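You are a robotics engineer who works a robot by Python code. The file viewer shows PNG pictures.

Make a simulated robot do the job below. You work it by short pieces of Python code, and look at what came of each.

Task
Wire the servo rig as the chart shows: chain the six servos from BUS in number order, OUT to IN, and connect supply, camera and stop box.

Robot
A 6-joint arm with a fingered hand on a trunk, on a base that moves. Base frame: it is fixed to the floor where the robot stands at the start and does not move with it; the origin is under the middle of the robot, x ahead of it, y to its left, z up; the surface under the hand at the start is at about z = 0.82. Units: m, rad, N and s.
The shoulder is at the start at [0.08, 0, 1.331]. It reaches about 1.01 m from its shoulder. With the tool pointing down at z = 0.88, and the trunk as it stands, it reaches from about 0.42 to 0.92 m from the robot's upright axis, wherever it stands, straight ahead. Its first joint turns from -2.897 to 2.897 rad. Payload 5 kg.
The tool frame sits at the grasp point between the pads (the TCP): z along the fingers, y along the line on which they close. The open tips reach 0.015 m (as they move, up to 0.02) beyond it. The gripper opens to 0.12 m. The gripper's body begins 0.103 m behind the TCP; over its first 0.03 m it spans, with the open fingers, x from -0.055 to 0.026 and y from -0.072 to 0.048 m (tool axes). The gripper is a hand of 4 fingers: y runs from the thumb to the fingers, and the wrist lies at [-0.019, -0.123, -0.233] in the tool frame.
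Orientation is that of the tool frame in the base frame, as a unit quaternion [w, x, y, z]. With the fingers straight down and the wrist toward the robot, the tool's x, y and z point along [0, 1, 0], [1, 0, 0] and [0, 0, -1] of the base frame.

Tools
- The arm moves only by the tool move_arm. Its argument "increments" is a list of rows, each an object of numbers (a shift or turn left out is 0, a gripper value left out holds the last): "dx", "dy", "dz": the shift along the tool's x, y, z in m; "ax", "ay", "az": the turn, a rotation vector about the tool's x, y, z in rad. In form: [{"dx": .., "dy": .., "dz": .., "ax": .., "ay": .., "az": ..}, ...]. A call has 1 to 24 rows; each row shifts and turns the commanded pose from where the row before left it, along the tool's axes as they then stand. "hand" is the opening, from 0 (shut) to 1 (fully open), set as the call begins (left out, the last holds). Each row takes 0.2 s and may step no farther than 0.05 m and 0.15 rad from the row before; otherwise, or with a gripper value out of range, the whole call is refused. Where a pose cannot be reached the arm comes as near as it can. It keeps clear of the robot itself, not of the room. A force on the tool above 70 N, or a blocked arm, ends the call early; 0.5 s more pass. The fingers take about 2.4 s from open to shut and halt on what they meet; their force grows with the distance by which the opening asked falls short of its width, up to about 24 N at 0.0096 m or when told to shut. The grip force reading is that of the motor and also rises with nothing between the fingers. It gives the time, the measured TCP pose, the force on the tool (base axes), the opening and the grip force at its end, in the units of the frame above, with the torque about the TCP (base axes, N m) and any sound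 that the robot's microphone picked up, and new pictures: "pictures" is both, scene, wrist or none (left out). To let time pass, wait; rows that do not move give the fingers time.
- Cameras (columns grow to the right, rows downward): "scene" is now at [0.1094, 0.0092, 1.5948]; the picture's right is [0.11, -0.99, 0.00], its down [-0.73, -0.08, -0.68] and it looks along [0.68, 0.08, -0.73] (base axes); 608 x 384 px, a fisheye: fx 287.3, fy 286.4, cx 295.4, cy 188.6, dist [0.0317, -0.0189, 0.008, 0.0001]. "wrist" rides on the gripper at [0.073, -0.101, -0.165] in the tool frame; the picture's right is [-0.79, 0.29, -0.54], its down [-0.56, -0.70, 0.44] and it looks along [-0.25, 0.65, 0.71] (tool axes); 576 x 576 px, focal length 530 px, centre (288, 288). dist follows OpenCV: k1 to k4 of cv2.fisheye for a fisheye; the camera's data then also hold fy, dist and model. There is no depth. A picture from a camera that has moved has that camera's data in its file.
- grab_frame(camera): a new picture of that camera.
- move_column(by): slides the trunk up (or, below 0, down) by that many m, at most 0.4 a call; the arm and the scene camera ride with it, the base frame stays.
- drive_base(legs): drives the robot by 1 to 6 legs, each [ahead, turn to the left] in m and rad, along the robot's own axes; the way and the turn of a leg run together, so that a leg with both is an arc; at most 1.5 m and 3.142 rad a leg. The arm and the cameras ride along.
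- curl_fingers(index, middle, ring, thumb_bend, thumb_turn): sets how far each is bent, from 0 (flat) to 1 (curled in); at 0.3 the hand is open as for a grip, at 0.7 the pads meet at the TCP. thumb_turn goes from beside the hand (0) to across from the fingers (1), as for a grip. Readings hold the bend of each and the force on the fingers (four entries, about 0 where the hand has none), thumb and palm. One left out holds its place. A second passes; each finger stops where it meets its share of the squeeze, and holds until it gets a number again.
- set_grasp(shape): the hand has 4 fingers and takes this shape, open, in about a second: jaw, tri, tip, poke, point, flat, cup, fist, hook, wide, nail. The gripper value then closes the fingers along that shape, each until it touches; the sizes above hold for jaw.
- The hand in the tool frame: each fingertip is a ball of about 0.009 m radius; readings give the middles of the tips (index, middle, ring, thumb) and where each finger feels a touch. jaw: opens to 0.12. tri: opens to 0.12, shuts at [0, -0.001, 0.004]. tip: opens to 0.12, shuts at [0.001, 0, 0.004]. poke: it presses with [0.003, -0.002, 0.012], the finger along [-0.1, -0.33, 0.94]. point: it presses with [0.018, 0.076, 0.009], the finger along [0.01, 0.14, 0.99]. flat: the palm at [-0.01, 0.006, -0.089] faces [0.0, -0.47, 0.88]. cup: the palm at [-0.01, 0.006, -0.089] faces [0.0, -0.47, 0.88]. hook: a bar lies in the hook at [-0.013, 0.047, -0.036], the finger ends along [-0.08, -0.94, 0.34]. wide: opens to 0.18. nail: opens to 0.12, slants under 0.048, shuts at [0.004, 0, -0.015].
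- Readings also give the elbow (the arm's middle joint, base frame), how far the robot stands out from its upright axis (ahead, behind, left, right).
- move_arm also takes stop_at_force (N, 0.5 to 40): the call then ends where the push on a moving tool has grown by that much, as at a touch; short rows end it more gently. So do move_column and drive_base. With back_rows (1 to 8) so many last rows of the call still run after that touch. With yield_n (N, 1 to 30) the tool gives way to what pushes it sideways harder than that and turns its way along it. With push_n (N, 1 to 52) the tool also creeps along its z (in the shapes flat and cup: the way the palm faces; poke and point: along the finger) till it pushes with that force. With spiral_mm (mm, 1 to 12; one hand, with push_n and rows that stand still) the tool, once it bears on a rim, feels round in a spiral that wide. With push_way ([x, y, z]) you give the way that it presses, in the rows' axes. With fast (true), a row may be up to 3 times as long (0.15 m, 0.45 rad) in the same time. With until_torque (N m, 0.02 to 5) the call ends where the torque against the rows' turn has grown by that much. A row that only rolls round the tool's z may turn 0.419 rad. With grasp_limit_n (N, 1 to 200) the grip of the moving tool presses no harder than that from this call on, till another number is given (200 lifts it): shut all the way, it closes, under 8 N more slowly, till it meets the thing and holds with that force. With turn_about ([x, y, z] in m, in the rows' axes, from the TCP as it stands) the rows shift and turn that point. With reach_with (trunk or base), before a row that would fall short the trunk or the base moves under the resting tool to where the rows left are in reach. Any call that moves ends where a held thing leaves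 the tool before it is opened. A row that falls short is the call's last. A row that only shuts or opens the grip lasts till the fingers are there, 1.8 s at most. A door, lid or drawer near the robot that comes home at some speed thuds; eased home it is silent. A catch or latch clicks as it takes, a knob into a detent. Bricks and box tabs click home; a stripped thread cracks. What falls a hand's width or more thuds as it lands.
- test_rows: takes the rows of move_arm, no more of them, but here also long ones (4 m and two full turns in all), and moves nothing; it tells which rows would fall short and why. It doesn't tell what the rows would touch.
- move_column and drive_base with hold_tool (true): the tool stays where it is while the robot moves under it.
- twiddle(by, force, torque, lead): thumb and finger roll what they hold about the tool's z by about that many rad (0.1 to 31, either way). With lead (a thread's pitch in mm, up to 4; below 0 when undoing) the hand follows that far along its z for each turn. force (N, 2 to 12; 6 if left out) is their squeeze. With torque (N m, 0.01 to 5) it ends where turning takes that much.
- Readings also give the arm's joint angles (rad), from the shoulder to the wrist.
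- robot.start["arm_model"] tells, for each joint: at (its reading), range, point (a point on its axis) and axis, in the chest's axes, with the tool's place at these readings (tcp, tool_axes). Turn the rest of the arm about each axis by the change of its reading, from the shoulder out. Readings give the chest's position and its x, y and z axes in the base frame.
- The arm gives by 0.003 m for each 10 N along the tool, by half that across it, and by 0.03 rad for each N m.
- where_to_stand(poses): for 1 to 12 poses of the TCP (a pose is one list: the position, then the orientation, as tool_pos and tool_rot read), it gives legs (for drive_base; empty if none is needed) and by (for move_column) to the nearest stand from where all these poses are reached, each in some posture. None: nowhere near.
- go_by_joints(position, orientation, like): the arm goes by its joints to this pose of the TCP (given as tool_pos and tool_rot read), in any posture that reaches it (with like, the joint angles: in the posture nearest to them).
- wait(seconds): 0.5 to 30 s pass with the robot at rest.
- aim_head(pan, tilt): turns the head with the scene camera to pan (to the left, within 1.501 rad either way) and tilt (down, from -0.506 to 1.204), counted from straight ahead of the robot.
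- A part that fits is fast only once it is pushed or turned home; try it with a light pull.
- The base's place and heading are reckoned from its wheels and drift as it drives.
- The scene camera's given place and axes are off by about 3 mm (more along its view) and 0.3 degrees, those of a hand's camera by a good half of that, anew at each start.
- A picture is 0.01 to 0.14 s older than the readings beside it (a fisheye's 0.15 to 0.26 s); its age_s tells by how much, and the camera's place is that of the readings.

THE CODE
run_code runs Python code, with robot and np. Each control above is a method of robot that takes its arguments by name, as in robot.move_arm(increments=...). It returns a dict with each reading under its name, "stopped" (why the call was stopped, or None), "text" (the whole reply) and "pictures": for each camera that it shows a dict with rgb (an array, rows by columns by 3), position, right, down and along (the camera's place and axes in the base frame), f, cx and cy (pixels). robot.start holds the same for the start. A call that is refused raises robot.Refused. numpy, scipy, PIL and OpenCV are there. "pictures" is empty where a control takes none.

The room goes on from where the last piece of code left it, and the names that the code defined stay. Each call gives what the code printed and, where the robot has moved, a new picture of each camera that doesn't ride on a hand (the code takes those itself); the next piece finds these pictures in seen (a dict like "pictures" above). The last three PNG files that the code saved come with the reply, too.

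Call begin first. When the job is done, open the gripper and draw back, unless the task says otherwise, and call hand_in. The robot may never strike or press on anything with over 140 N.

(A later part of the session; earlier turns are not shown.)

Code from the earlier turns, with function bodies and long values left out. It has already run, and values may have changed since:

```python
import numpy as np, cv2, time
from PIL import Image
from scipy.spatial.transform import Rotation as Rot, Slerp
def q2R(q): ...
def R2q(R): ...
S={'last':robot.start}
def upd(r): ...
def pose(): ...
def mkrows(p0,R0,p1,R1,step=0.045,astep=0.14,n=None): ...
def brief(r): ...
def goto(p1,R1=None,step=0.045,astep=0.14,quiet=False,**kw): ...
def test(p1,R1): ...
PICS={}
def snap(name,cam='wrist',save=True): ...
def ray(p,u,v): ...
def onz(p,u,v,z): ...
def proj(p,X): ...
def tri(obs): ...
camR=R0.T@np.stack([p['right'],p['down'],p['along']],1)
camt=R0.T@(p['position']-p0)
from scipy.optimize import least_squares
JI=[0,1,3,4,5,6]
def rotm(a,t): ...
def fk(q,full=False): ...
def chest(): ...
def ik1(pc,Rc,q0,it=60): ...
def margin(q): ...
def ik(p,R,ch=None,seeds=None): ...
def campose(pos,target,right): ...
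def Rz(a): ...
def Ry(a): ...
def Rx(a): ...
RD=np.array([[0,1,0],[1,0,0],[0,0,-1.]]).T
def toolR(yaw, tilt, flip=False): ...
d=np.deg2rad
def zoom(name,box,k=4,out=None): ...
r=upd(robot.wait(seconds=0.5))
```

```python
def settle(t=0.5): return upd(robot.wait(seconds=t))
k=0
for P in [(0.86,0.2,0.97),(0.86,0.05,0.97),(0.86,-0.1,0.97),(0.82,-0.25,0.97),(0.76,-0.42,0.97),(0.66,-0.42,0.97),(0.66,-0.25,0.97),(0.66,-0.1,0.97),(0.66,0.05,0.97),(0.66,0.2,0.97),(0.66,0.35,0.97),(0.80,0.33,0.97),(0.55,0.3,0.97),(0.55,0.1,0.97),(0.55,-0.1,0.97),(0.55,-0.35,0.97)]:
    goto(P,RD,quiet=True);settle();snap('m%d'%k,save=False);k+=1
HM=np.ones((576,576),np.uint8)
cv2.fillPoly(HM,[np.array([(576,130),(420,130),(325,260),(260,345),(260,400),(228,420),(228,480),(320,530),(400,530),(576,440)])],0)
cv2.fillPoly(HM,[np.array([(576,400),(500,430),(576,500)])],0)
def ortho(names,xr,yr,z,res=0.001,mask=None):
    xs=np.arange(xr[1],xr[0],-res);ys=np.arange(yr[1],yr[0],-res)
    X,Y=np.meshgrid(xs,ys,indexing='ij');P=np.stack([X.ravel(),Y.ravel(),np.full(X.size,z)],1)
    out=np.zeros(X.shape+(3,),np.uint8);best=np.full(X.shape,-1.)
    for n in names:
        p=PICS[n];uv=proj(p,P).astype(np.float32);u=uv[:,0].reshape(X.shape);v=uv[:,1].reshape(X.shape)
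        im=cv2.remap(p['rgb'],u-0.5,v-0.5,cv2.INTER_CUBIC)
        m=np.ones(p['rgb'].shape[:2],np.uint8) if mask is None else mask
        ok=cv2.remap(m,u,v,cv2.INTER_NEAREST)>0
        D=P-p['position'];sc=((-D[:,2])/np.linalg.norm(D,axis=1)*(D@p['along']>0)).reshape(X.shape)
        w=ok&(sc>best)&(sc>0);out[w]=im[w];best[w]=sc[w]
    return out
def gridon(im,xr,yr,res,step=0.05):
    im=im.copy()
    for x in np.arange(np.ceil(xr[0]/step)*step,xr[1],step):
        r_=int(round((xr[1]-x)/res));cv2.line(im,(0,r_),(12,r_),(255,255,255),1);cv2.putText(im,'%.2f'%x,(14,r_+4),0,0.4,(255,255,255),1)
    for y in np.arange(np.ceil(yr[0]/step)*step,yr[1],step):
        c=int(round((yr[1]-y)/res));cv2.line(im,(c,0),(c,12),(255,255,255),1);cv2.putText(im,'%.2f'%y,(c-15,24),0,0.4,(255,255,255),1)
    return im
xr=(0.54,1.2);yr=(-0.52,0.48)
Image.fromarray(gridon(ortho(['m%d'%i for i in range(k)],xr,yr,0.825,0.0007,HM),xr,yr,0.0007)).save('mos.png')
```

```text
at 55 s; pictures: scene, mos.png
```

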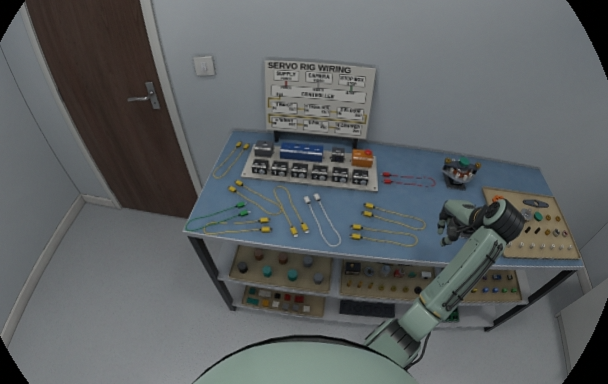

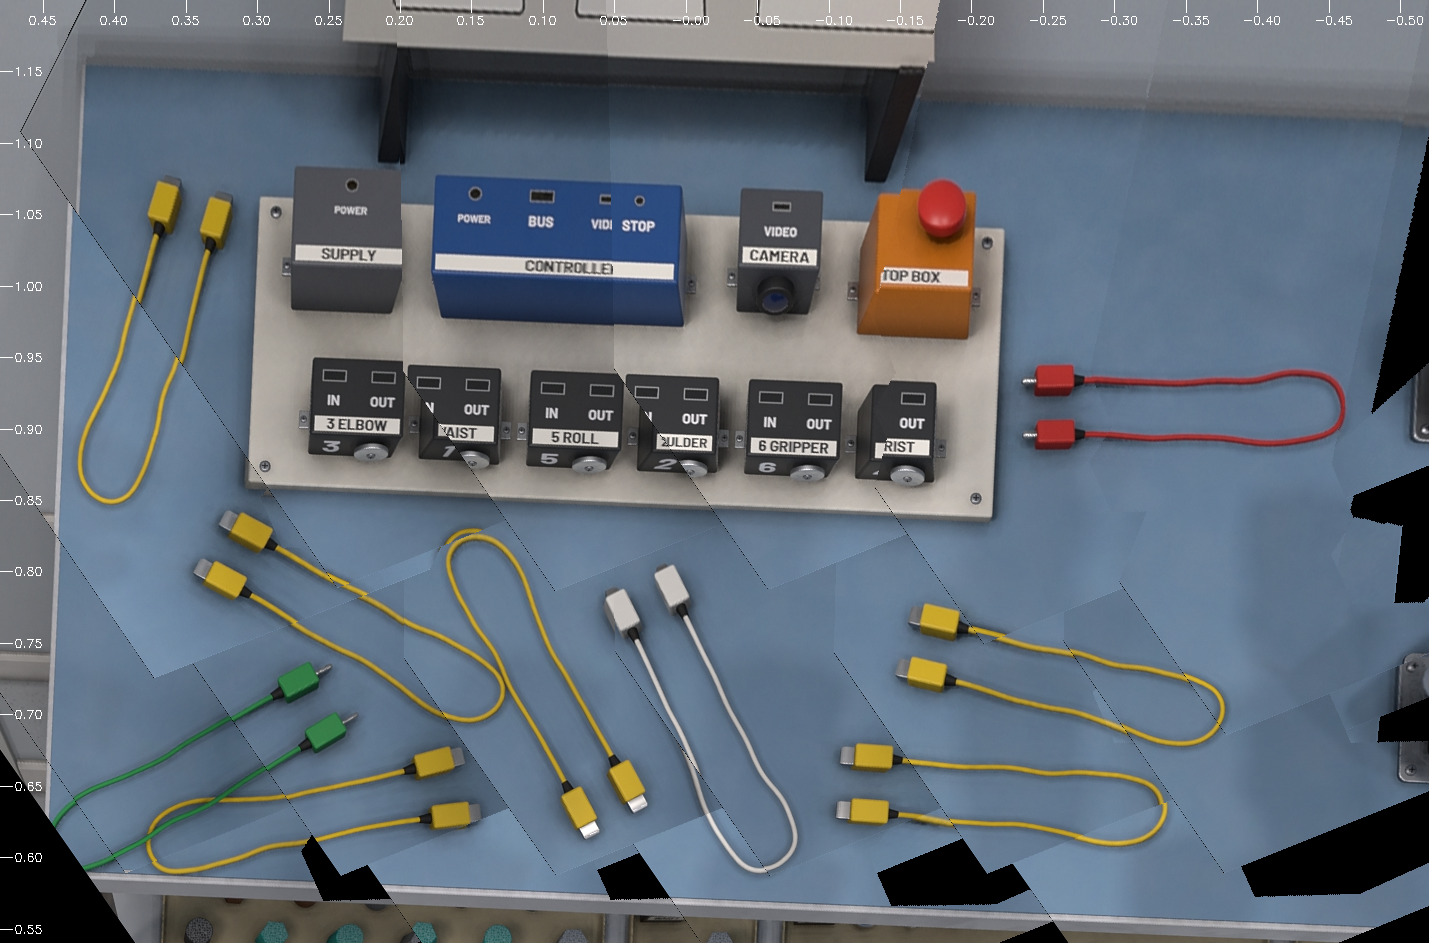

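```python
def patch(n,c,half,z,res=0.0003,yaw=0):
    p=PICS[n];g=np.arange(half,-half-1e-9,-res);A,B=np.meshgrid(g,g,indexing='ij')
    X=c[0]+A*np.cos(yaw)-B*np.sin(yaw);Y=c[1]+A*np.sin(yaw)+B*np.cos(yaw)
    uv=proj(p,np.stack([X.ravel(),Y.ravel(),np.full(X.size,z)],1)).astype(np.float32)
    u=uv[:,0].reshape(X.shape);v=uv[:,1].reshape(X.shape)
    ok=cv2.remap(HM,u,v,cv2.INTER_NEAREST)>0
    return cv2.remap(p['rgb'],u-0.5,v-0.5,cv2.INTER_CUBIC),ok
def sweep(names,c,half,zs):
    res=[]
    for z in zs:
        ps=[]
        for n in names:
            im,ok=patch(n,c,half,z,0.0005)
            if ok.all():
                g=im.astype(float).mean(2);g=(g-g.mean())/g.std();ps.append(g.ravel())
        if len(ps)<2: res.append((-1,0));continue
        C=np.corrcoef(ps);res.append(((C.sum()-len(ps))/(len(ps)**2-len(ps)),len(ps)))
    i=int(np.argmax([a for a,b in res]));return round(zs[i],4),np.round(res[i],3)
names=['m%d'%i for i in range(16)]+['b1','b2','w0','a1','a2']
for nm,c in [('s3',(0.905,0.228)),('s1',(0.903,0.153)),('s5',(0.9,0.078)),('s2',(0.9,0.0)),('s6',(0.897,-0.075)),('s4',(0.895,-0.15)),('ctl',(1.01,0.1)),('ctl2',(1.01,0.03)),('sup',(1.015,0.235)),('cam',(1.005,-0.06)),('stop',(1.0,-0.14))]:
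    print(nm,sweep(names,c,0.015,np.arange(0.85,0.9,0.001)))
print('plate',sweep(names,(0.873,0.294),0.008,np.arange(0.815,0.85,0.001)),sweep(names,(0.85,-0.2),0.008,np.arange(0.815,0.85,0.001)))
for c in [(0.77,0.045),(0.765,-0.175),(0.667,0.175),(0.635,0.075)]: print(sweep(names,c,0.018,np.arange(0.815,0.85,0.001)))
xr=(0.84,1.08);yr=(-0.23,0.31)
Image.fromarray(gridon(ortho(['m%d'%i for i in range(5)],xr,yr,0.868,0.0004,HM),xr,yr,0.0004)).save('mos.png')
```

```text
s3 (np.float64(0.864), array([0.644, 5.   ]))
s1 (np.float64(0.864), array([0.789, 4.   ]))
s5 (np.float64(0.895), array([0.619, 6.   ]))
s2 (np.float64(0.862), array([0.395, 5.   ]))
s6 (np.float64(0.86), array([0.541, 6.   ]))
s4 (np.float64(0.892), array([0.781, 3.   ]))
ctl (np.float64(0.869), array([0.627, 6.   ]))
ctl2 (np.float64(0.869), array([0.675, 7.   ]))
sup (np.float64(0.87), array([0.708, 4.   ]))
cam (np.float64(0.871), array([0.424, 6.   ]))
stop (np.float64(0.867), array([0.676, 5.   ]))
plate (np.float64(0.815), array([0.755, 3.   ])) (np.float64(0.831), array([0.639, 4.   ]))
(np.float64(0.831), array([0.87, 5.  ]))
(np.float64(0.829), array([0.921, 2.   ]))
(np.float64(0.827), array([0.771, 2.   ]))
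(np.float64(0.815), array([-1,  0]))
at 55 s; pictures: mos.png
```

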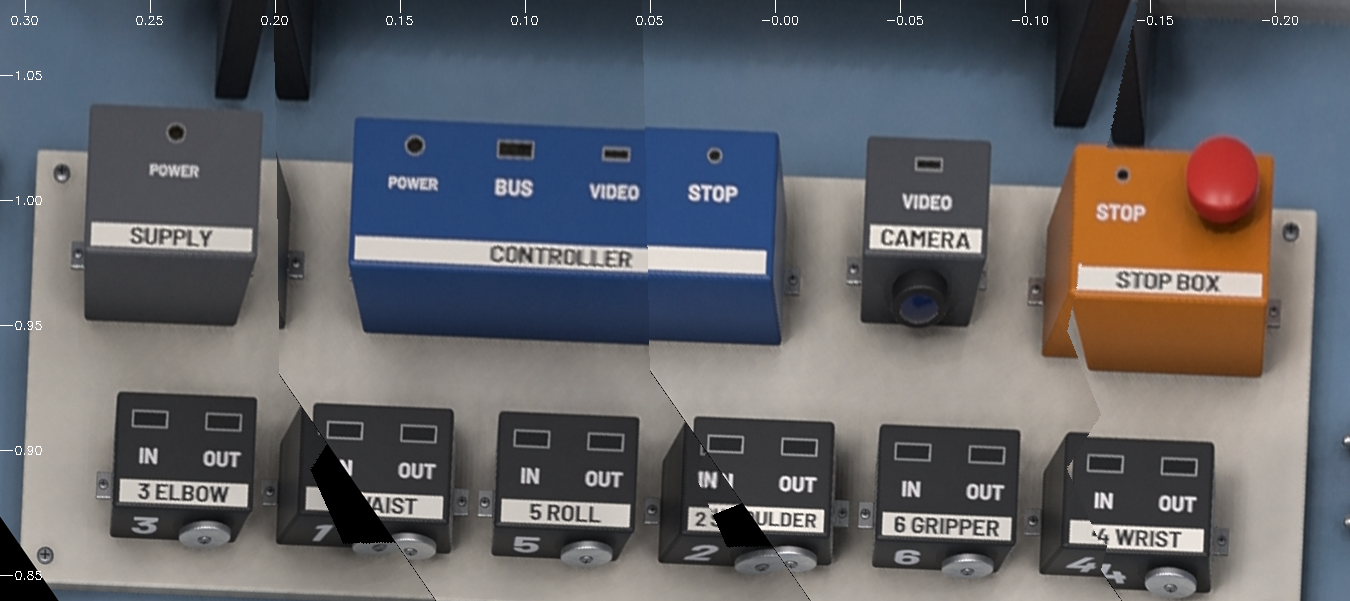

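```python
PL={'Y1':((1.05,0.35),-14),'Y2':((0.81,0.31),62),'Y3':((0.65,0.17),-80),'Y4':((0.645,0.06),-155),'Y5':((0.75,-0.17),81),'Y6':((0.65,-0.13),88),'W':((0.78,0.03),23),'R':((0.91,-0.258),90),'G':((0.7,0.26),-65)}
def bestm(P,R,bx,by=0,yaw=0,hs=(1.15,1.25,1.331,1.43,1.53)):
    o=[]
    for h in hs:
        ch=(np.array([bx,by,h]),Rz(yaw))
        pc=ch[1].T@(np.array(P)-ch[0]);a=-np.arctan2(pc[1],pc[0]-0.08)
        qs=ik(P,R,ch,seeds=[[a,0.5,0,1.4,0,-1.3,j6] for j6 in (-2,0,2)])
        qs=[q for q in qs if q[5]<0]
        o.append(max([margin(q) for q in qs]) if qs else -1)
    return np.round(o,2)
for bx in (0.12,0.19):
    print('bx',bx)
    for n,(c,h) in PL.items(): print(' ',n,'A',bestm([*c,0.83],toolR(d(h),d(35)),bx),'B',bestm([*c,0.83],toolR(d(h),d(45),True),bx))
    for c in [(0.91,0.25,0.885),(0.895,-0.16,0.885),(1.03,0.24,0.89),(1.01,-0.14,0.89)]:
        print(' ',c,'insA',bestm(c,toolR(d(-2),d(55),True),bx),'down',bestm(c,RD,bx))
ims=[]
for n,c,yaw in [('m6',(0.765,-0.176),81),('m7',(0.765,-0.176),81),('m14',(0.67,-0.132),88),('m13',(0.635,0.075),-155),('m12',(0.667,0.175),-80),('m3',(0.935,-0.258),90),('m9',(0.722,0.27),-65),('m12',(0.722,0.27),-65)]:
    im,ok=patch(n,c,0.03,0.831,0.0002,d(yaw));ims.append(im)
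Image.fromarray(np.vstack([np.hstack(ims[:4]),np.hstack(ims[4:])])).save('z1.png')
```

```text
bx 0.12
  Y1 A [-1 -1 -1 -1 -1] B [ 0.54 -1.   -1.   -1.   -1.  ]
  Y2 A [0.5  0.75 0.96 1.24 0.79] B [ 0.1   0.22  0.23 -1.   -1.  ]
  Y3 A [-1 -1 -1 -1 -1] B [0.12 0.28 0.42 0.58 0.76]
  Y4 A [-1 -1 -1 -1 -1] B [-1 -1 -1 -1 -1]
  Y5 A [0.23 0.42 0.58 0.78 0.71] B [-1 -1 -1 -1 -1]
  Y6 A [0.06 0.24 0.39 0.59 0.79] B [-1 -1 -1 -1 -1]
  W A [0.29 0.54 0.72 0.98 0.99] B [0.1  0.23 0.35 0.41 0.09]
  R A [ 0.54 -1.   -1.   -1.   -1.  ] B [-1 -1 -1 -1 -1]
  G A [-1 -1 -1 -1 -1] B [0.29 0.46 0.61 0.79 0.88]
  (0.91, 0.25, 0.885) insA [0.73 0.94 1.13 1.   0.34] down [ 0.36  0.54  0.72  0.89 -1.  ]
  (0.895, -0.16, 0.885) insA [ 0.41  0.54  0.62  0.35 -1.  ] down [0.29 0.48 0.67 0.92 0.68]
  (1.03, 0.24, 0.89) insA [ 0.94  0.98  0.76 -1.   -1.  ] down [ 0.5   0.17 -1.   -1.   -1.  ]
  (1.01, -0.14, 0.89) insA [ 0.62  0.66  0.41 -1.   -1.  ] down [ 0.61  0.78  0.58 -1.   -1.  ]
bx 0.19
  Y1 A [-1 -1 -1 -1 -1] B [ 1.    0.89  0.59 -1.   -1.  ]
  Y2 A [0.41 0.64 0.81 1.07 1.08] B [ 0.03  0.15  0.26  0.15 -1.  ]
  Y3 A [-1 -1 -1 -1 -1] B [0.02 0.17 0.3  0.47 0.64]
  Y4 A [-1 -1 -1 -1 -1] B [-1.   -1.   -1.   -1.    0.15]
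  Y5 A [0.13 0.32 0.47 0.67 0.89] B [-1 -1 -1 -1 -1]
  Y6 A [-1.    0.14  0.29  0.48  0.68] B [-1 -1 -1 -1 -1]
  W A [0.21 0.37 0.54 0.8  0.98] B [0.02 0.15 0.28 0.44 0.18]
  R A [ 0.35  0.51  0.62 -1.   -1.  ] B [-1 -1 -1 -1 -1]
  G A [-1 -1 -1 -1 -1] B [0.18 0.35 0.5  0.67 0.85]
  (0.91, 0.25, 0.885) insA [0.63 0.74 0.89 1.14 0.72] down [0.19 0.39 0.58 0.83 0.92]
  (0.895, -0.16, 0.885) insA [0.31 0.44 0.55 0.43 0.09] down [0.14 0.35 0.54 0.79 1.08]
  (1.03, 0.24, 0.89) insA [ 0.79  0.99  1.15  0.85 -1.  ] down [ 0.48  0.66  0.85  0.5  -1.  ]
  (1.01, -0.14, 0.89) insA [ 0.49  0.62  0.61  0.3  -1.  ] down [ 0.38  0.57  0.75  0.86 -1.  ]
at 55 s; pictures: z1.png
```

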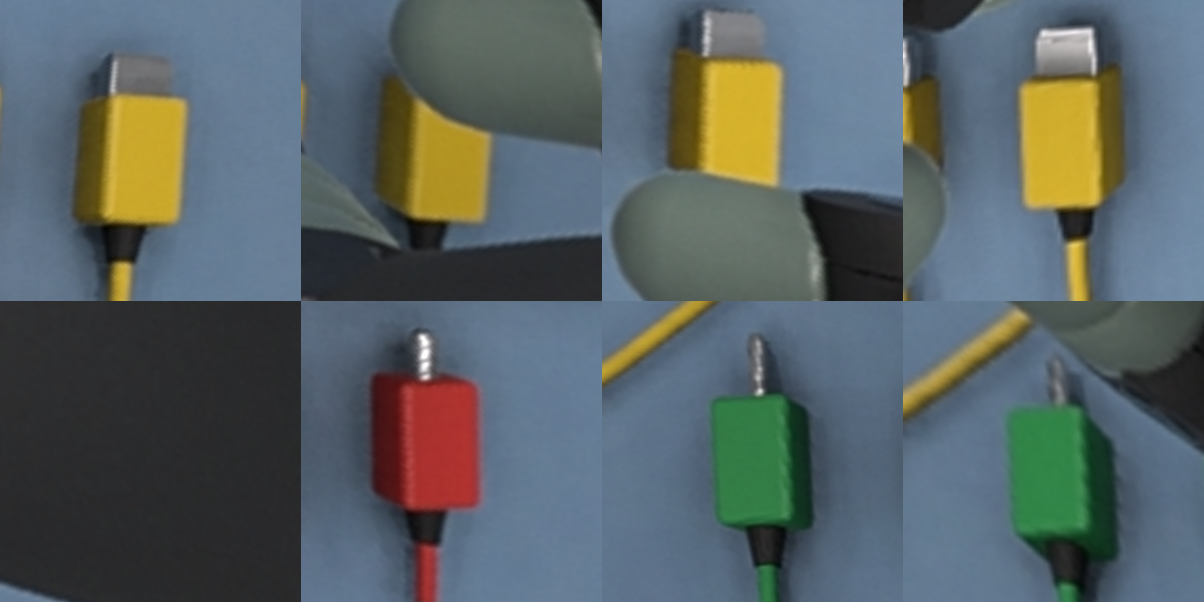

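```python
goto([0.60,-0.05,1.0],RD)
r=upd(robot.drive_base(legs=[[0.17,0.0]]));print(r['text'])
```

```text
t 56.7 pos [0.5966, -0.0506, 1.0005] F [-0.6, 0.4, 1.0] M [0.02, 0.03, -0.02] w 0.0176 ff [0.1, 0.2, 0.0, 0.1, 0.0, 0.0] stopped None
  err [-0.0034 -0.0006  0.0005] 0.0024 q [0.176, 0.379, 0.0, 2.206, 0.117, -1.943, -0.099]
time: 58.4
tool_pos: [0.764, -0.0538, 1.0033]
tool_rot: [0.001, 0.711, 0.703, 0.002]
contact_force: [-0.5, 0.1, 0.8]
moment: [0.01, -0.07, -0.02]
gripper_width: 0.0176
gripper_force: 0.0
shape: tip
bend: [0.63, 0.93, 0.95, 0.64, 1.0]
finger forces: [0.0, 0.0, 0.0, 0.0, 0.1, 0.1]
fingertips: [[0.0016, 0.0183, 0.005], [-0.0108, -0.0037, -0.0572], [-0.0332, -0.0077, -0.0659], [0.0, -0.0186, 0.0041]]
joint angles: [0.175, 0.379, 0.0, 2.206, 0.112, -1.943, -0.093]
elbow: [0.4372, -0.0345, 0.9685]
trunk travel left (down, up): [-0.61, 0.23]
robot x, y, heading: [0.1747, 0.0013, -0.008]
stands out: [0.645, 0.296, 0.338, 0.338]
chest position: [0.1675, -0.0004, 1.3296]
chest axes: [[1.0, -0.0053, 0.0017], [0.0053, 1.0, 0.0], [-0.0017, 0.0, 1.0]]
head pan, tilt: [0.115, 0.82]
at 58 s; pictures: scene
```

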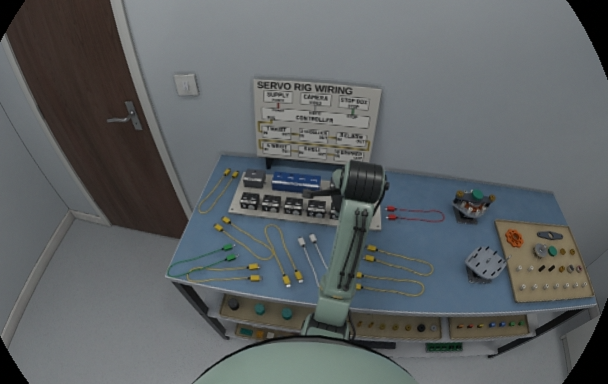

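```python
def path_ok(p1,R1,n=10,verbose=False):
    p0,R0=pose();cp,cR=chest();q=np.array(S['last']['joint angles']);rv=Rot.from_matrix(R0.T@R1).as_rotvec();m=9;el=9
    for t in np.linspace(0,1,n+1)[1:]:
        P=p0+(np.array(p1)-p0)*t;R=R0@Rot.from_rotvec(rv*t).as_matrix()
        q,e=ik1(cR.T@(P-cp),cR.T@R,q)
        if e>2e-3: return False,t,q
        m=min(m,margin(q))
    return True,m,q
def go(p1,R1=None,**kw):
    if R1 is None: R1=pose()[1]
    ok,m,q=path_ok(p1,R1)
    if not ok: raise RuntimeError('path fails at %.2f %s'%(m,q))
    kw.setdefault('quiet',True)
    return goto(p1,R1,**kw)
def goto(p1,R1=None,step=0.045,astep=0.14,quiet=False,**kw):
    p0,R0=pose()
    if R1 is None: R1=R0
    rows=mkrows(p0,R0,np.array(p1,float),R1,step,astep)
    for i in range(0,len(rows),24):
        r=upd(robot.move_arm(increments=rows[i:i+24],**kw))
        if r['stopped']: break
    p,R=pose()
    e=np.linalg.norm(p-p1);ea=np.linalg.norm(Rot.from_matrix(R.T@R1).as_rotvec())
    if not quiet or r['stopped'] or e>0.008 or ea>0.04:
        brief(r);print('  err',np.round(p-p1,4),round(ea,4),'q',r['joint angles'])
    return r
CAL=[]
def calview(P,R):
    go(P,R);settle();n='c%d'%len(CAL);snap(n,save=False);CAL.append(n)
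for y in (-0.17,-0.08,0.02,0.12,0.2): calview([0.9,y,0.95],RD)
for y in (0.2,0.08,-0.04,-0.16): calview([0.92,y,0.96],toolR(d(90),d(25)))
for y in (-0.14,-0.02,0.1,0.22): calview([0.95,y,0.95],toolR(d(0),d(25),True))
for y in (0.22,0.1,-0.02,-0.14): calview([0.93,y,0.96],toolR(d(0),d(50),True))
print(S['last']['elbow'],S['last']['joint angles'])
for i,n in enumerate(('c7','c11','c15')): Image.fromarray(PICS[n]['rgb']).save('z%d.png'%i)
```

```text
[0.475, -0.1148, 1.0066] [0.469, 0.564, 0.0, 1.468, 0.958, -1.557, -2.121]
at 88 s; pictures: scene, z0.png, z1.png, z2.png
```

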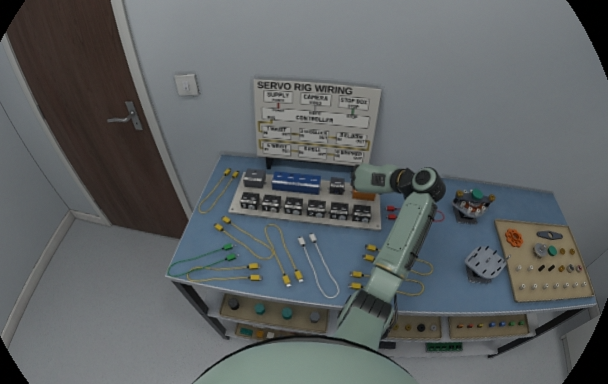

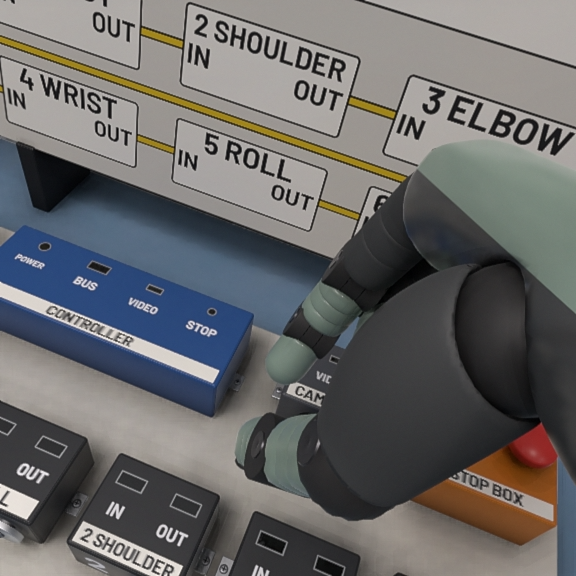

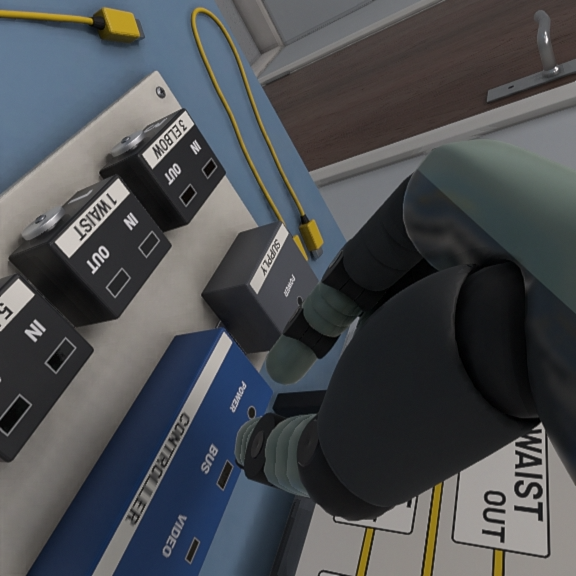

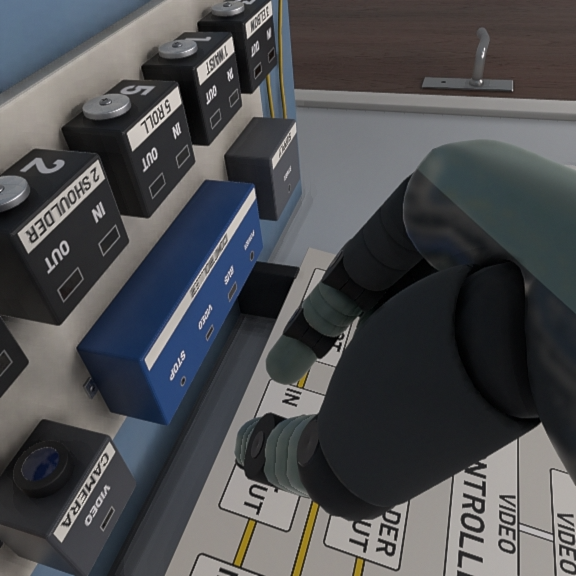

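```python
RY=d(-2.7)
SK={}
def mos2w(u,v,z0=0.868): return np.array([1.08-v*0.0004,0.31-u*0.0004])
for nm,(u,v) in {'3I':(150,418),'3O':(223,422),'1I':(340,429),'1O':(418,433),'5I':(531,438),'5O':(605,441),'2I':(722,447),'2O':(799,447),'6I':(912,452),'6O':(986,455),'4I':(1103,463),'4O':(1178,466)}.items():
    SK[nm]=np.r_[mos2w(u,v)+[0.003,0],0.862]
for nm,(u,v) in {'SP':(176,132),'CP':(414,145),'BUS':(515,149),'CV':(616,154),'CS':(714,155),'KV':(928,163),'SS':(1122,174)}.items(): SK[nm]=np.r_[mos2w(u,v),0.869]
def sktype(nm): return {'SP':('c',0.0036),'CP':('c',0.0036),'CS':('c',0.0026),'SS':('c',0.0026),'CV':('r',0.0020,0.0050),'KV':('r',0.0020,0.0050)}.get(nm,('r',0.0032,0.0069))
def sktempl(nm,res):
    t=sktype(nm);hx=t[1]+0.002;hy=t[-1]+0.002
    a=np.arange(-round(hx/res),round(hx/res)+1)*res;b=np.arange(-round(hy/res),round(hy/res)+1)*res
    A,B=np.meshgrid(a,b,indexing='ij')
    D=np.hypot(A,B)-t[1] if t[0]=='c' else np.maximum(np.abs(A)-t[1],np.abs(B)-t[2])
    return (np.exp(-D**2/(2*0.00045**2))-0.25*(D<0)).astype(np.float32)
def findsk(n,nm,X,srch=0.006,res=0.0002):
    T=sktempl(nm,res);half=0.009+srch
    half=round(half/res)*res
    if (X-PICS[n]['position'])@PICS[n]['along']<0.05: return None
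    im,ok=patch(n,X,half,X[2],res,RY)
    c=im.shape[0]//2
    if not ok[c-35:c+35,c-50:c+50].all(): return None
    g=im.astype(np.float32)[...,:2].mean(2)
    M=cv2.matchTemplate(g,T,cv2.TM_CCOEFF_NORMED)
    ci,cj=(M.shape[0]-1)/2,(M.shape[1]-1)/2
    I,J=np.mgrid[:M.shape[0],:M.shape[1]];M2=np.where(np.hypot(I-ci,J-cj)*res<srch,M,-1)
    i,j=np.unravel_index(M2.argmax(),M.shape)
    if min(i,j)<1 or i>=M.shape[0]-1 or j>=M.shape[1]-1: return None
    di=0.5*(M[i-1,j]-M[i+1,j])/(M[i-1,j]-2*M[i,j]+M[i+1,j]);dj=0.5*(M[i,j-1]-M[i,j+1])/(M[i,j-1]-2*M[i,j]+M[i,j+1])
    a=-(i+di-ci)*res;b=-(j+dj-cj)*res
    W=X+Rz(RY)@np.array([a,b,0]);return proj(PICS[n],W)[0],float(M[i,j]),W
OBS=[]
for n in CAL:
    for nm,X in SK.items():
        f=findsk(n,nm,X,0.009)
        if f and f[1]>0.55: OBS.append((n,nm,f[0],f[1],f[2]))
print(len(OBS))
for nm in SK:
    o=[(n,*uv) for n,m,uv,sc,W in OBS if m==nm]
    if len(o)>1:
        X,e=tri(o);print(nm,len(o),X,np.round(np.linalg.norm(e,axis=1),1))
```

```text
117
3I 9 [0.9113 0.2473 0.8665] [3.4 1.6 1.1 0.8 1.2 2.7 6.6 1.5 2.7]
3O 8 [0.9098 0.218  0.8667] [3.9 1.6 1.  1.3 2.2 6.5 1.4 1.2]
1I 7 [0.9074 0.1704 0.8678] [1.2 1.9 1.8 1.1 2.6 2.1 0.8]
1O 7 [0.9057 0.1409 0.8682] [0.9 2.5 2.6 1.6 2.6 1.6 3.5]
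5I 8 [0.9036 0.0956 0.8677] [2.  2.6 2.5 1.2 4.5 3.1 0.9 3. ]
5O 8 [0.9021 0.0653 0.8673] [0.5 0.6 2.4 1.7 1.8 0.2 2.4 2.2]
2I 6 [0.8998 0.0199 0.8674] [0.1 1.3 2.4 0.4 3.1 2. ]
2O 7 [ 0.8985 -0.0102  0.8677] [5.1 1.4 1.3 2.2 0.7 4.2 2.5]
6I 5 [ 0.8967 -0.0566  0.8676] [2.9 3.3 4.2 0.8 4.1]
6O 5 [ 0.8951 -0.0872  0.8686] [1.9 1.2 3.3 0.4 5.5]
4I 4 [ 0.8929 -0.1324  0.8685] [1.8 3.5 0.7 5.9]
4O 2 [ 0.8926 -0.1627  0.8678] [1.5 1.6]
SP 8 [1.0199 0.2361 0.8734] [2.4 0.5 0.7 2.7 0.5 6.1 1.2 0.7]
CP 8 [1.0152 0.1411 0.8735] [1.1 0.3 1.4 2.3 2.2 2.9 1.1 1.5]
BUS 6 [1.0133 0.1018 0.8736] [0.9 2.1 2.4 3.5 1.3 1.2]
CV 7 [1.0114 0.0619 0.8738] [4.7 0.9 1.8 2.3 5.  1.7 1.7]
CS 7 [1.0102 0.0219 0.8734] [3.3 1.5 2.1 4.2 1.5 3.6 2.4]
KV 5 [ 1.0053 -0.063   0.8748] [3.3 1.6 3.5 6.5 3.2]
at 88 s; pictures: none, as the robot has not moved
```

```python
def camRt(p): return np.stack([p['right'],p['down'],p['along']],1),np.array(p['position'])
names_=[n for n in SK if any(o[1]==n for o in OBS)]
def resid(x,mode,ret=False):
    dR=Rot.from_rotvec(x[:3]).as_matrix();dt=x[3:6];f=529.7+x[6]*mode[0];k1=x[7]*mode[1];X=x[8:].reshape(-1,3)
    out=[]
    for n,nm,uv,sc,W in OBS:
        R,t=camRt(PICS[n]);t=t+R@dt;R=R@dR
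        c=R.T@(X[names_.index(nm)]-t);xy=c[:2]/c[2];xy=xy*(1+k1*(xy@xy))
        out.append(288+f*xy-uv)
    return np.concatenate(out)
x0=np.r_[np.zeros(8),np.concatenate([SK[n] for n in names_])]
for mode in [(0,0),(1,0),(1,1)]:
    sol=least_squares(resid,x0,args=(mode,),loss='soft_l1',x_scale='jac')
    e=resid(sol.x,mode).reshape(-1,2);print(mode,sol.x[:8],np.sqrt((e**2).sum(1).mean()),np.median(np.linalg.norm(e,axis=1)))
for n in CAL:
    ii=[i for i,o in enumerate(OBS) if o[0]==n]
    if ii: print(n,len(ii),e[ii].mean(0),e[ii].std(0))
for n in CAL[:17]:
    p=PICS[n];P,R=p['tool'];Rc,t=camRt(p);print(n,R.T@(t-P),Rot.from_matrix(camR.T@R.T@Rc).as_rotvec())
```

```text
(0, 0) [   0.0004    0.0004   -0.0001   -0.001    -0.0001   -0.0035 -142.2296   76.2635] 1.7694584696104338 1.1705263765855018
(1, 0) [ 0.0006  0.0003 -0.0001 -0.0009  0.     -0.0039  0.7816 26.8667] 1.7679960577518052 1.1744681305304907
(1, 1) [ 0.0008  0.0005 -0.0002 -0.001   0.     -0.004   1.7779 -0.0084] 1.7678680468036396 1.2045713581159547
c0 4 [-0.1443 -0.7489] [0.3098 0.4385]
c1 6 [-2.1349  0.5632] [0.5082 0.5117]
c2 7 [ 1.1541 -0.1061] [0.6743 0.3984]
c3 5 [ 0.0418 -0.3834] [0.302  0.2542]
c4 4 [-0.4763 -0.643 ] [0.4496 0.2782]
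c5 2 [0.154  0.6335] [0.0011 0.1831]
c6 6 [-0.5933  0.9477] [0.2879 0.4741]
c7 8 [ 1.9665 -1.1184] [0.629  0.3839]
c8 6 [-0.3609  1.8457] [0.5028 0.5051]
c9 15 [ 0.0337 -0.7734] [0.3108 0.5411]
c10 9 [0.7951 0.1195] [0.3657 0.6407]
c11 5 [-1.1179 -0.1497] [0.126 0.148]
c12 2 [-0.3882 -0.1554] [0.0125 0.0479]
c13 3 [1.7988 3.9696] [0.4848 0.706 ]
c14 9 [-0.1305 -0.8586] [0.3864 0.3447]
c15 14 [-0.8026 -0.0443] [0.8078 1.0424]
c16 12 [0.3989 2.6614] [0.3814 0.8275]
c0 [ 0.0726 -0.1008 -0.1648] [-0.0007  0.0001  0.0023]
c1 [ 0.0719 -0.1    -0.1651] [-0.0005 -0.0038  0.0022]
c2 [ 0.0735 -0.1016 -0.1632] [-0.0009 -0.0021  0.0017]
c3 [ 0.0721 -0.1007 -0.1635] [-0.0012 -0.0029  0.002 ]
c4 [ 0.0726 -0.1023 -0.1647] [-0.0014 -0.0004  0.0017]
c5 [ 0.0731 -0.1013 -0.1638] [ 0.0003 -0.      0.0001]
c6 [ 0.073  -0.1007 -0.1643] [-0.0006 -0.0017 -0.0009]
c7 [ 0.0727 -0.1015 -0.1618] [-0.0013 -0.0031  0.0006]
c8 [ 0.0732 -0.0997 -0.1636] [ 0.003  -0.0021  0.0012]
c9 [ 0.0733 -0.1008 -0.1644] [-0.0026 -0.0013  0.0004]
c10 [ 0.0727 -0.1006 -0.1649] [-0.0002 -0.0026  0.0021]
c11 [ 0.0725 -0.0996 -0.1641] [ 0.0002  0.0009 -0.0004]
c12 [ 0.0717 -0.1005 -0.1633] [ 0.0006 -0.002   0.0023]
c13 [ 0.0748 -0.1004 -0.1645] [ 0.0014 -0.0003  0.0012]
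c14 [ 0.0729 -0.1021 -0.163 ] [ 0.0022 -0.001  -0.001 ]
c15 [ 0.0722 -0.1004 -0.1645] [-0.0008 -0.0019  0.0007]
c16 [ 0.073  -0.1013 -0.1648] [0.004  0.0007 0.0027]
at 88 s; pictures: none, as the robot has not moved
```

```python
sol=least_squares(resid,x0,args=((0,0),),loss='soft_l1',x_scale='jac')
for i,n in enumerate(names_): SK[n]=sol.x[8+3*i:11+3*i].copy()
CDR=Rot.from_rotvec(sol.x[:3]).as_matrix();CDT=sol.x[3:6].copy()
print({k:np.round(v,4) for k,v in SK.items()})
def pnp(n,srch=0.004,thr=0.55,wr=0.003,wt=0.0012,excl=()):
    p=PICS[n];R0_,t0=camRt(p);ob=[]
    for nm,X in SK.items():
        if nm in excl: continue
        f=findsk(n,nm,X,srch)
        if f and f[1]>thr: ob.append((X,f[0],nm))
    if not ob: return None
    X=np.array([o[0] for o in ob]);uv=np.array([o[1] for o in ob])
    def rs(x):
        R=Rot.from_rotvec(x[:3]).as_matrix()@R0_@CDR;t=t0+R0_@CDT+x[3:];c=(X-t)@R
        return np.r_[((288+529.7*c[:,:2]/c[:,2:]-uv)/0.3).ravel(),x[:3]/wr,x[3:]/wt]
    s_=least_squares(rs,np.zeros(6),loss='soft_l1',x_scale=1e-3);x=s_.x
    R=Rot.from_rotvec(x[:3]).as_matrix()@R0_@CDR;t=t0+R0_@CDT+x[3:]
    return R,t,[o[2] for o in ob],np.abs(s_.fun[:-6]).mean()*0.3
go([0.95,-0.06,0.95],toolR(0,d(25),True));settle()
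P0,R0=pose();acc=np.zeros(3)
for k,dv in enumerate([(0,0,0),(0.001,0,0),(0.001,0,0),(0,0.001,0),(0,0.001,0),(0,0,0.001),(0,0,0.001),(0.02,0,0),(-0.02,0,0),(0,0.02,0),(0,-0.02,0),(0,0,0.02),(0,0,-0.02),(-0.001,0,0),(-0.001,0,0)]):
    t=R0.T@np.array(dv);r=upd(robot.move_arm(increments=[dict(dx=t[0],dy=t[1],dz=t[2])]));acc+=dv;r=settle()
    p=snap('t',save=False);Rc,tc,l,e=pnp('t')
    Rt=Rc@camR.T;pv=tc-Rt@camt
    Rg,tg=camRt(p);pg=tg-Rg@camR.T@camt
    cp,cR=chest();pf=cp+cR@fk(r['joint angles'])[0]
    print(k,'read',np.round((pose()[0]-P0-acc)*1e3,1),'cam',np.round((pg-P0-acc)*1e3,1),'fk',np.round((pf-P0-acc)*1e3,1),'vis',np.round((pv-P0-acc)*1e3,1),len(l),round(e,2))
```

```text
{'3I': array([0.91  , 0.2475, 0.8656]), '3O': array([0.9083, 0.2173, 0.8661]), '1I': array([0.9064, 0.1714, 0.8664]), '1O': array([0.9049, 0.1415, 0.8666]), '5I': array([0.9028, 0.0958, 0.8663]), '5O': array([0.9009, 0.0657, 0.8664]), '2I': array([0.8989, 0.0203, 0.8656]), '2O': array([ 0.8975, -0.0104,  0.8663]), '6I': array([ 0.896 , -0.0558,  0.8654]), '6O': array([ 0.8947, -0.0863,  0.8657]), '4I': array([ 0.8927, -0.1321,  0.8652]), '4O': array([ 0.8916, -0.1621,  0.8661]), 'SP': array([1.0203, 0.2373, 0.8722]), 'CP': array([1.0155, 0.1425, 0.8725]), 'BUS': array([1.0135, 0.1029, 0.8725]), 'CV': array([1.012 , 0.0627, 0.8725]), 'CS': array([1.0109, 0.0232, 0.872 ]), 'KV': array([ 1.0068, -0.0621,  0.8726]), 'SS': array([ 1.0104, -0.1388,  0.869 ])}
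0 read [0. 0. 0.] cam [1.6 1.2 2. ] fk [-1.   0.9  0.8] vis [-1.4 -0.8  3.4] 13 0.28
1 read [-0.2 -0.2 -0.7] cam [0.8 1.8 1. ] fk [-1.   0.1  0.8] vis [-1.3 -0.7  3.1] 13 0.28
2 read [-0.9 -0.3  1. ] cam [1.8 2.  1.2] fk [-0.5 -0.2  1.3] vis [-1.2 -0.6  2.9] 13 0.28
3 read [ 0.   0.4 -1.5] cam [1.1 1.5 1.8] fk [-0.7 -0.4  1. ] vis [-1.3 -0.7  2.8] 13 0.28
4 read [-0.7  0.8  0.4] cam [0.1 2.8 1.1] fk [-1.2  0.1  0.3] vis [-1.4 -0.2  2.6] 13 0.29
5 read [ 0.   0.5 -0.2] cam [0.2 2.  0.9] fk [-0.5 -0.   0.7] vis [-1.3 -0.3  2.4] 13 0.29
6 read [-0.6 -0.1 -1.1] cam [ 2.5  2.1 -0.1] fk [-0.8  0.   0.3] vis [-1.1 -0.3  2.2] 13 0.29
7 read [-0.9 -1.1  0.7] cam [0.4 2.1 1.5] fk [-0.7  1.9 -0.1] vis [-2.2 -0.6  3.6] 14 0.26
8 read [-0.3  1.5  0.8] cam [0.7 3.3 1.3] fk [0.3 1.2 1.2] vis [-1.9 -0.1  3. ] 13 0.28
9 read [-1.3  0.4  0.5] cam [0.6 0.9 1.8] fk [-0.6 -0.5  0.8] vis [-2.  -0.3  2.8] 13 0.27
10 read [-0.8  0.1 -0.7] cam [0.5 1.7 0.7] fk [-0.9 -1.7 -0. ] vis [-2.2 -1.1  2.1] 13 0.28
11 read [-0.4 -1.3  0.7] cam [0.1 0.9 1.6] fk [-0.4 -1.8  1.2] vis [-1.9 -1.5  3.1] 14 0.25
12 read [-0.7  0.4 -0.6] cam [1.3 2.9 1.5] fk [-0.  -0.5 -0.3] vis [-1.1 -0.5  2.2] 13 0.29
13 read [-0.2  0.3 -0.2] cam [0.9 1.  1.5] fk [ 0.5 -0.4  0.7] vis [-1.2 -0.7  2.3] 13 0.28
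14 read [-1.3  0.  -0.7] cam [1.2 3.5 0.3] fk [ 0.2 -0.  -0.2] vis [-1.3  0.2  2.1] 13 0.28
at 105 s; pictures: scene
```

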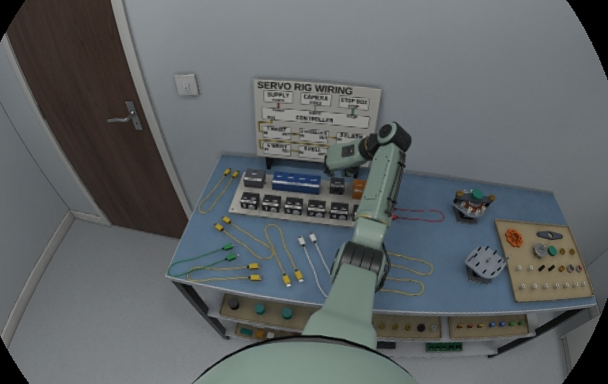

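```python
# nominal camera mount = mean of given
Rs=[];ts=[]
for n in CAL+['m%d'%i for i in range(16)]:
    p=PICS[n];P,R=p['tool'];Rc,t=camRt(p);Rs.append(R.T@Rc);ts.append(R.T@(t-P))
camR=Rot.from_matrix(np.array(Rs)).mean().as_matrix();camt=np.mean(ts,0);print(camR,camt)
OBS=[]
for n in CAL+['t']:
    for nm,X in SK.items():
        f=findsk(n,nm,X,0.007)
        if f and f[1]>0.6: OBS.append((n,nm,f[0],f[1],f[2]))
print(len(OBS),[(o[0],o[4]) for o in OBS if o[1]=='SS'])
views=sorted({o[0] for o in OBS});back=['SP','CP','BUS','CV','CS','KV','SS']
order=['3I','3O','1I','1O','5I','5O','2I','2O','6I','6O','4I','4O']
def model(x):
    o=np.array([x[0],x[1],x[2]]);R=Rz(x[3]);M={}
    for i,n in enumerate(order): M[n]=o+R@np.array([0,-(i//2)*x[4]-(i%2)*x[5],0])
    for i,n in enumerate(back): M[n]=o+R@np.array([x[6],x[8+i],x[7]])
    return M
def viewpose(n):
    p=PICS[n];Rc,t=camRt(p);P,R=p['tool'];r=p['r']
    Pf,Rf=fk(r['joint angles']);cR=np.array(r['chest axes']).T;Pf=np.array(r['chest position'])+cR@Pf
    Rm=Rot.from_matrix(np.array([Rc@camR.T,R])).mean().as_matrix()
    return (t-Rc@camR.T@camt+P)/2,Rm
VP={n:viewpose(n) for n in views}
def rs2(x):
    M=model(x);dR=Rot.from_rotvec(x[15:18]).as_matrix();dt=x[18:21];out=[];cams={}
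    for k,n in enumerate(views):
        P,R=VP[n];e=x[21+6*k:27+6*k];R=Rot.from_rotvec(e[:3]).as_matrix()@R;P=P+e[3:]
        cams[n]=(R@camR@dR,P+R@(camt+dt));out.append(np.r_[e[:3]/0.0015,e[3:]/0.0005])
    for n,nm,uv,sc,W in OBS:
        R,t=cams[n];c=R.T@(M[nm]-t);out.append((288+529.7*c[:2]/c[2]-uv)/0.3)
    out.append(np.r_[x[15:18]/0.003,dt/0.003])
    return np.concatenate(out)
x0=np.r_[0.91,0.2475,0.866,d(-2.57),0.076,0.03,0.11,0.0065,[(Rz(d(-2.57)).T@(SK[n]-SK['3I']))[1] for n in back],np.zeros(6+6*len(views))]
sol=least_squares(rs2,x0,loss='soft_l1',x_scale=1e-3);x=sol.x
print(x[:21],np.rad2deg(x[3]));print(np.abs(sol.fun[6*len(views):-6]).mean()*0.3,np.std(x[21:].reshape(-1,6),0))
SK=model(x);RY=x[3];CRT=camR@Rot.from_rotvec(x[15:18]).as_matrix();CTT=camt+x[18:21]
print(SK,CTT)
```

```text
[[-0.7893 -0.5599 -0.2522]
 [ 0.2883 -0.7005  0.6528]
 [-0.5421  0.4425  0.7143]] [ 0.0731 -0.101  -0.1637]
133 []
[ 0.9099  0.2475  0.8662 -0.047   0.076   0.03    0.1111  0.006  -0.005  -0.1001 -0.14   -0.1801 -0.2201 -0.3052 -0.3744  0.0004 -0.0011  0.0018  0.0008
 -0.0025 -0.0022] -2.6907435997218743
0.03986479448528834 [0.0005 0.0003 0.0005 0.0003 0.0004 0.0003]
{'3I': array([0.9099, 0.2475, 0.8662]), '3O': array([0.9085, 0.2175, 0.8662]), '1I': array([0.9063, 0.1716, 0.8662]), '1O': array([0.9049, 0.1416, 0.8662]), '5I': array([0.9028, 0.0956, 0.8662]), '5O': array([0.9014, 0.0656, 0.8662]), '2I': array([0.8992, 0.0197, 0.8662]), '2O': array([ 0.8978, -0.0103,  0.8662]), '6I': array([ 0.8956, -0.0563,  0.8662]), '6O': array([ 0.8942, -0.0863,  0.8662]), '4I': array([ 0.8921, -0.1323,  0.8662]), '4O': array([ 0.8907, -0.1623,  0.8662]), 'SP': array([1.0206, 0.2373, 0.8722]), 'CP': array([1.0162, 0.1423, 0.8722]), 'BUS': array([1.0143, 0.1024, 0.8722]), 'CV': array([1.0124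, 0.0624, 0.8722]), 'CS': array([1.0105, 0.0224, 0.8722]), 'KV': array([ 1.0066, -0.0625,  0.8722]), 'SS': array([ 1.0033, -0.1316,  0.8722])} [ 0.0739 -0.1035 -0.1659]
at 105 s; pictures: none, as the robot has not moved
```

```python
SK['SS']=SK['3I']+Rz(RY)@np.array([0.1111,-0.380,0.006])
S['cmd']=pose();S['n']=1
def cmd(): return S['cmd'][0].copy(),S['cmd'][1].copy()
def meas(r=None):
    r=r or S['last'];P=np.array(r['tool_pos']);R=q2R(r['tool_rot'])
    return P,R
def resync(): S['cmd']=meas();S['n']=1
def blend():
    P,R=S['cmd'];Pm,Rm=meas();S['n']+=1;g=max(0.12,1/S['n'])
    rv=Rot.from_matrix(Rm@R.T).as_rotvec()
    if np.linalg.norm(Pm-P)>0.006 or np.linalg.norm(rv)>0.03:
        print('  !! resync',np.round(Pm-P,4),np.round(rv,3));resync();return
    S['cmd']=(P+g*(Pm-P),Rot.from_rotvec(g*rv).as_matrix()@R)
def notes(r):
    for l in r['text'].split('\n'):
        if not l.split(':')[0] in ('time','tool_pos','tool_rot','contact_force','mean force','moment','gripper_width','gripper_force','shape','bend','finger forces','fingertips','joint angles','elbow','trunk travel left (down, up)','robot x, y, heading','stands out','chest position','chest axes','head pan, tilt') and not (S.get('mute') and l.startswith(S['mute'])): print('   >',l)
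def run(rows,P1,R1,free=True,quiet=True,**kw):
    for i in range(0,len(rows),24):
        r=upd(robot.move_arm(increments=rows[i:i+24],**kw));notes(r)
        if r['stopped']: break
    if r['stopped'] or 'push_n' in kw or 'yield_n' in kw: resync()
    else:
        S['cmd']=(np.array(P1,float),R1)
        if free and np.linalg.norm(r['contact_force'])<3: blend()
    if not quiet or r['stopped'] or np.linalg.norm(r['contact_force'])>4: brief(r)
    return r
def path_ok(p1,R1,n=10,start=None,q=None):
    p0,R0=start or cmd();cp,cR=chest();q=np.array(S['last']['joint angles'] if q is None else q);rv=Rot.from_matrix(R0.T@R1).as_rotvec();m=9
    for t in np.linspace(0,1,n+1)[1:]:
        P=p0+(np.array(p1)-p0)*t;R=R0@Rot.from_rotvec(rv*t).as_matrix()
        q,e=ik1(cR.T@(P-cp),cR.T@R,q)
        if e>2e-3: return False,t,q
        m=min(m,margin(q))
    return True,m,q
def go(p1,R1=None,step=0.04,astep=0.14,check=True,**kw):
    p0,R0=cmd()
    if R1 is None: R1=R0
    p1=np.array(p1,float)
    if check:
        ok,m,q=path_ok(p1,R1)
        if not ok: raise RuntimeError('path fails at %.2f %s'%(m,q))
    return run(mkrows(p0,R0,p1,R1,step,astep),p1,R1,**kw)
def rel(dv,**kw): return go(cmd()[0]+np.array(dv),**kw)
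def hand(w,n=1,**kw):
    r=upd(robot.move_arm(increments=[{}]*n,hand=float(np.clip(w/0.12,0,1)),**kw));notes(r);return r
def column(h):
    by=h-chest()[0][2]
    r=upd(robot.move_column(by=float(by),hold_tool=True));notes(r);resync();return r
def setcam(p,R,t):
    p['right'],p['down'],p['along']=R[:,0].copy(),R[:,1].copy(),R[:,2].copy();p['position']=np.array(t)
def pnp(n,srch=0.004,thr=0.6,wr=0.002,wt=0.0008,excl=()):
    p=PICS[n];R0_,t0=camRt(p);ob=[]
    for nm,X in SK.items():
        if nm in excl: continue
        f=findsk(n,nm,X,srch)
        if f and f[1]>thr: ob.append((X,f[0],nm))
    if not ob: return None
    X=np.array([o[0] for o in ob]);uv=np.array([o[1] for o in ob]);c0=p['tool'][0]
    def ap(x):
        dR=Rot.from_rotvec(x[:3]).as_matrix();return dR@R0_,c0+dR@(t0-c0)+x[3:]
    def rs(x):
        R,t=ap(x);c=(X-t)@R
        return np.r_[((288+529.7*c[:,:2]/c[:,2:]-uv)/0.2).ravel(),x[:3]/wr,x[3:]/wt]
    s_=least_squares(rs,np.zeros(6),loss='soft_l1',x_scale=1e-3);R,t=ap(s_.x)
    return R,t,[o[2] for o in ob],np.abs(s_.fun[:-6]).max()*0.2,s_.x
def look(name,save=True,usepnp=False,wait=0.5,contact=False,**kw):
    if wait: settle(wait)
    p=dict(robot.grab_frame(camera='wrist')['pictures']['wrist']);Rc,t=camRt(p)
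    Rg=Rc@camR.T;Pg=t-Rg@camt;Pm,Rm=meas();Pc,Rc_=cmd()
    w=np.array([1,1,0 if contact else min(S['n'],3)],float);w/=w.sum()
    P=w@np.array([Pg,Pm,Pc]);R=Rot.from_matrix(np.array([Rg,Rm,Rc_])).mean(w).as_matrix()
    setcam(p,R@CRT,P+R@CTT);p['tool']=(P,R);p['r']={k:v for k,v in S['last'].items() if k!='pictures'};PICS[name]=p
    if usepnp:
        o=pnp(name,**kw)
        if o:
            setcam(p,o[0],o[1]);R=o[0]@CRT.T;p['tool']=(o[1]-R@CTT,R);print('pnp',o[2],round(o[3],2),o[4])
        else: print('pnp: none')
    if save: Image.fromarray(p['rgb']).save(name+'.png')
    return p
PC=np.array([0.0008,0,0.0046])  # pinch centre in tool frame
go([0.85,0.0,1.0],RD)
R=toolR(d(62),d(35))
go(np.array([0.828,0.305,0.93]),R)
go(np.array([0.822,0.305,0.87])-R@PC,R,quiet=False)
look('p1');
```

```text
> joints allow a turn about the tool's z of: [1.047, -1.047]
   > joints allow a turn about the tool's z of: [1.047, -3.316]
   > joints allow a turn about the tool's z of: [1.571, -3.84]
t 110.7 pos [0.82, 0.3014, 0.8736] F [0.5, -0.1, -0.3] M [0.01, -0.01, -0.01] w 0.0176 ff [0.0, 0.0, 0.0, 0.1, 0.0, 0.0] stopped None
at 111 s; pictures: scene, p1.png
```

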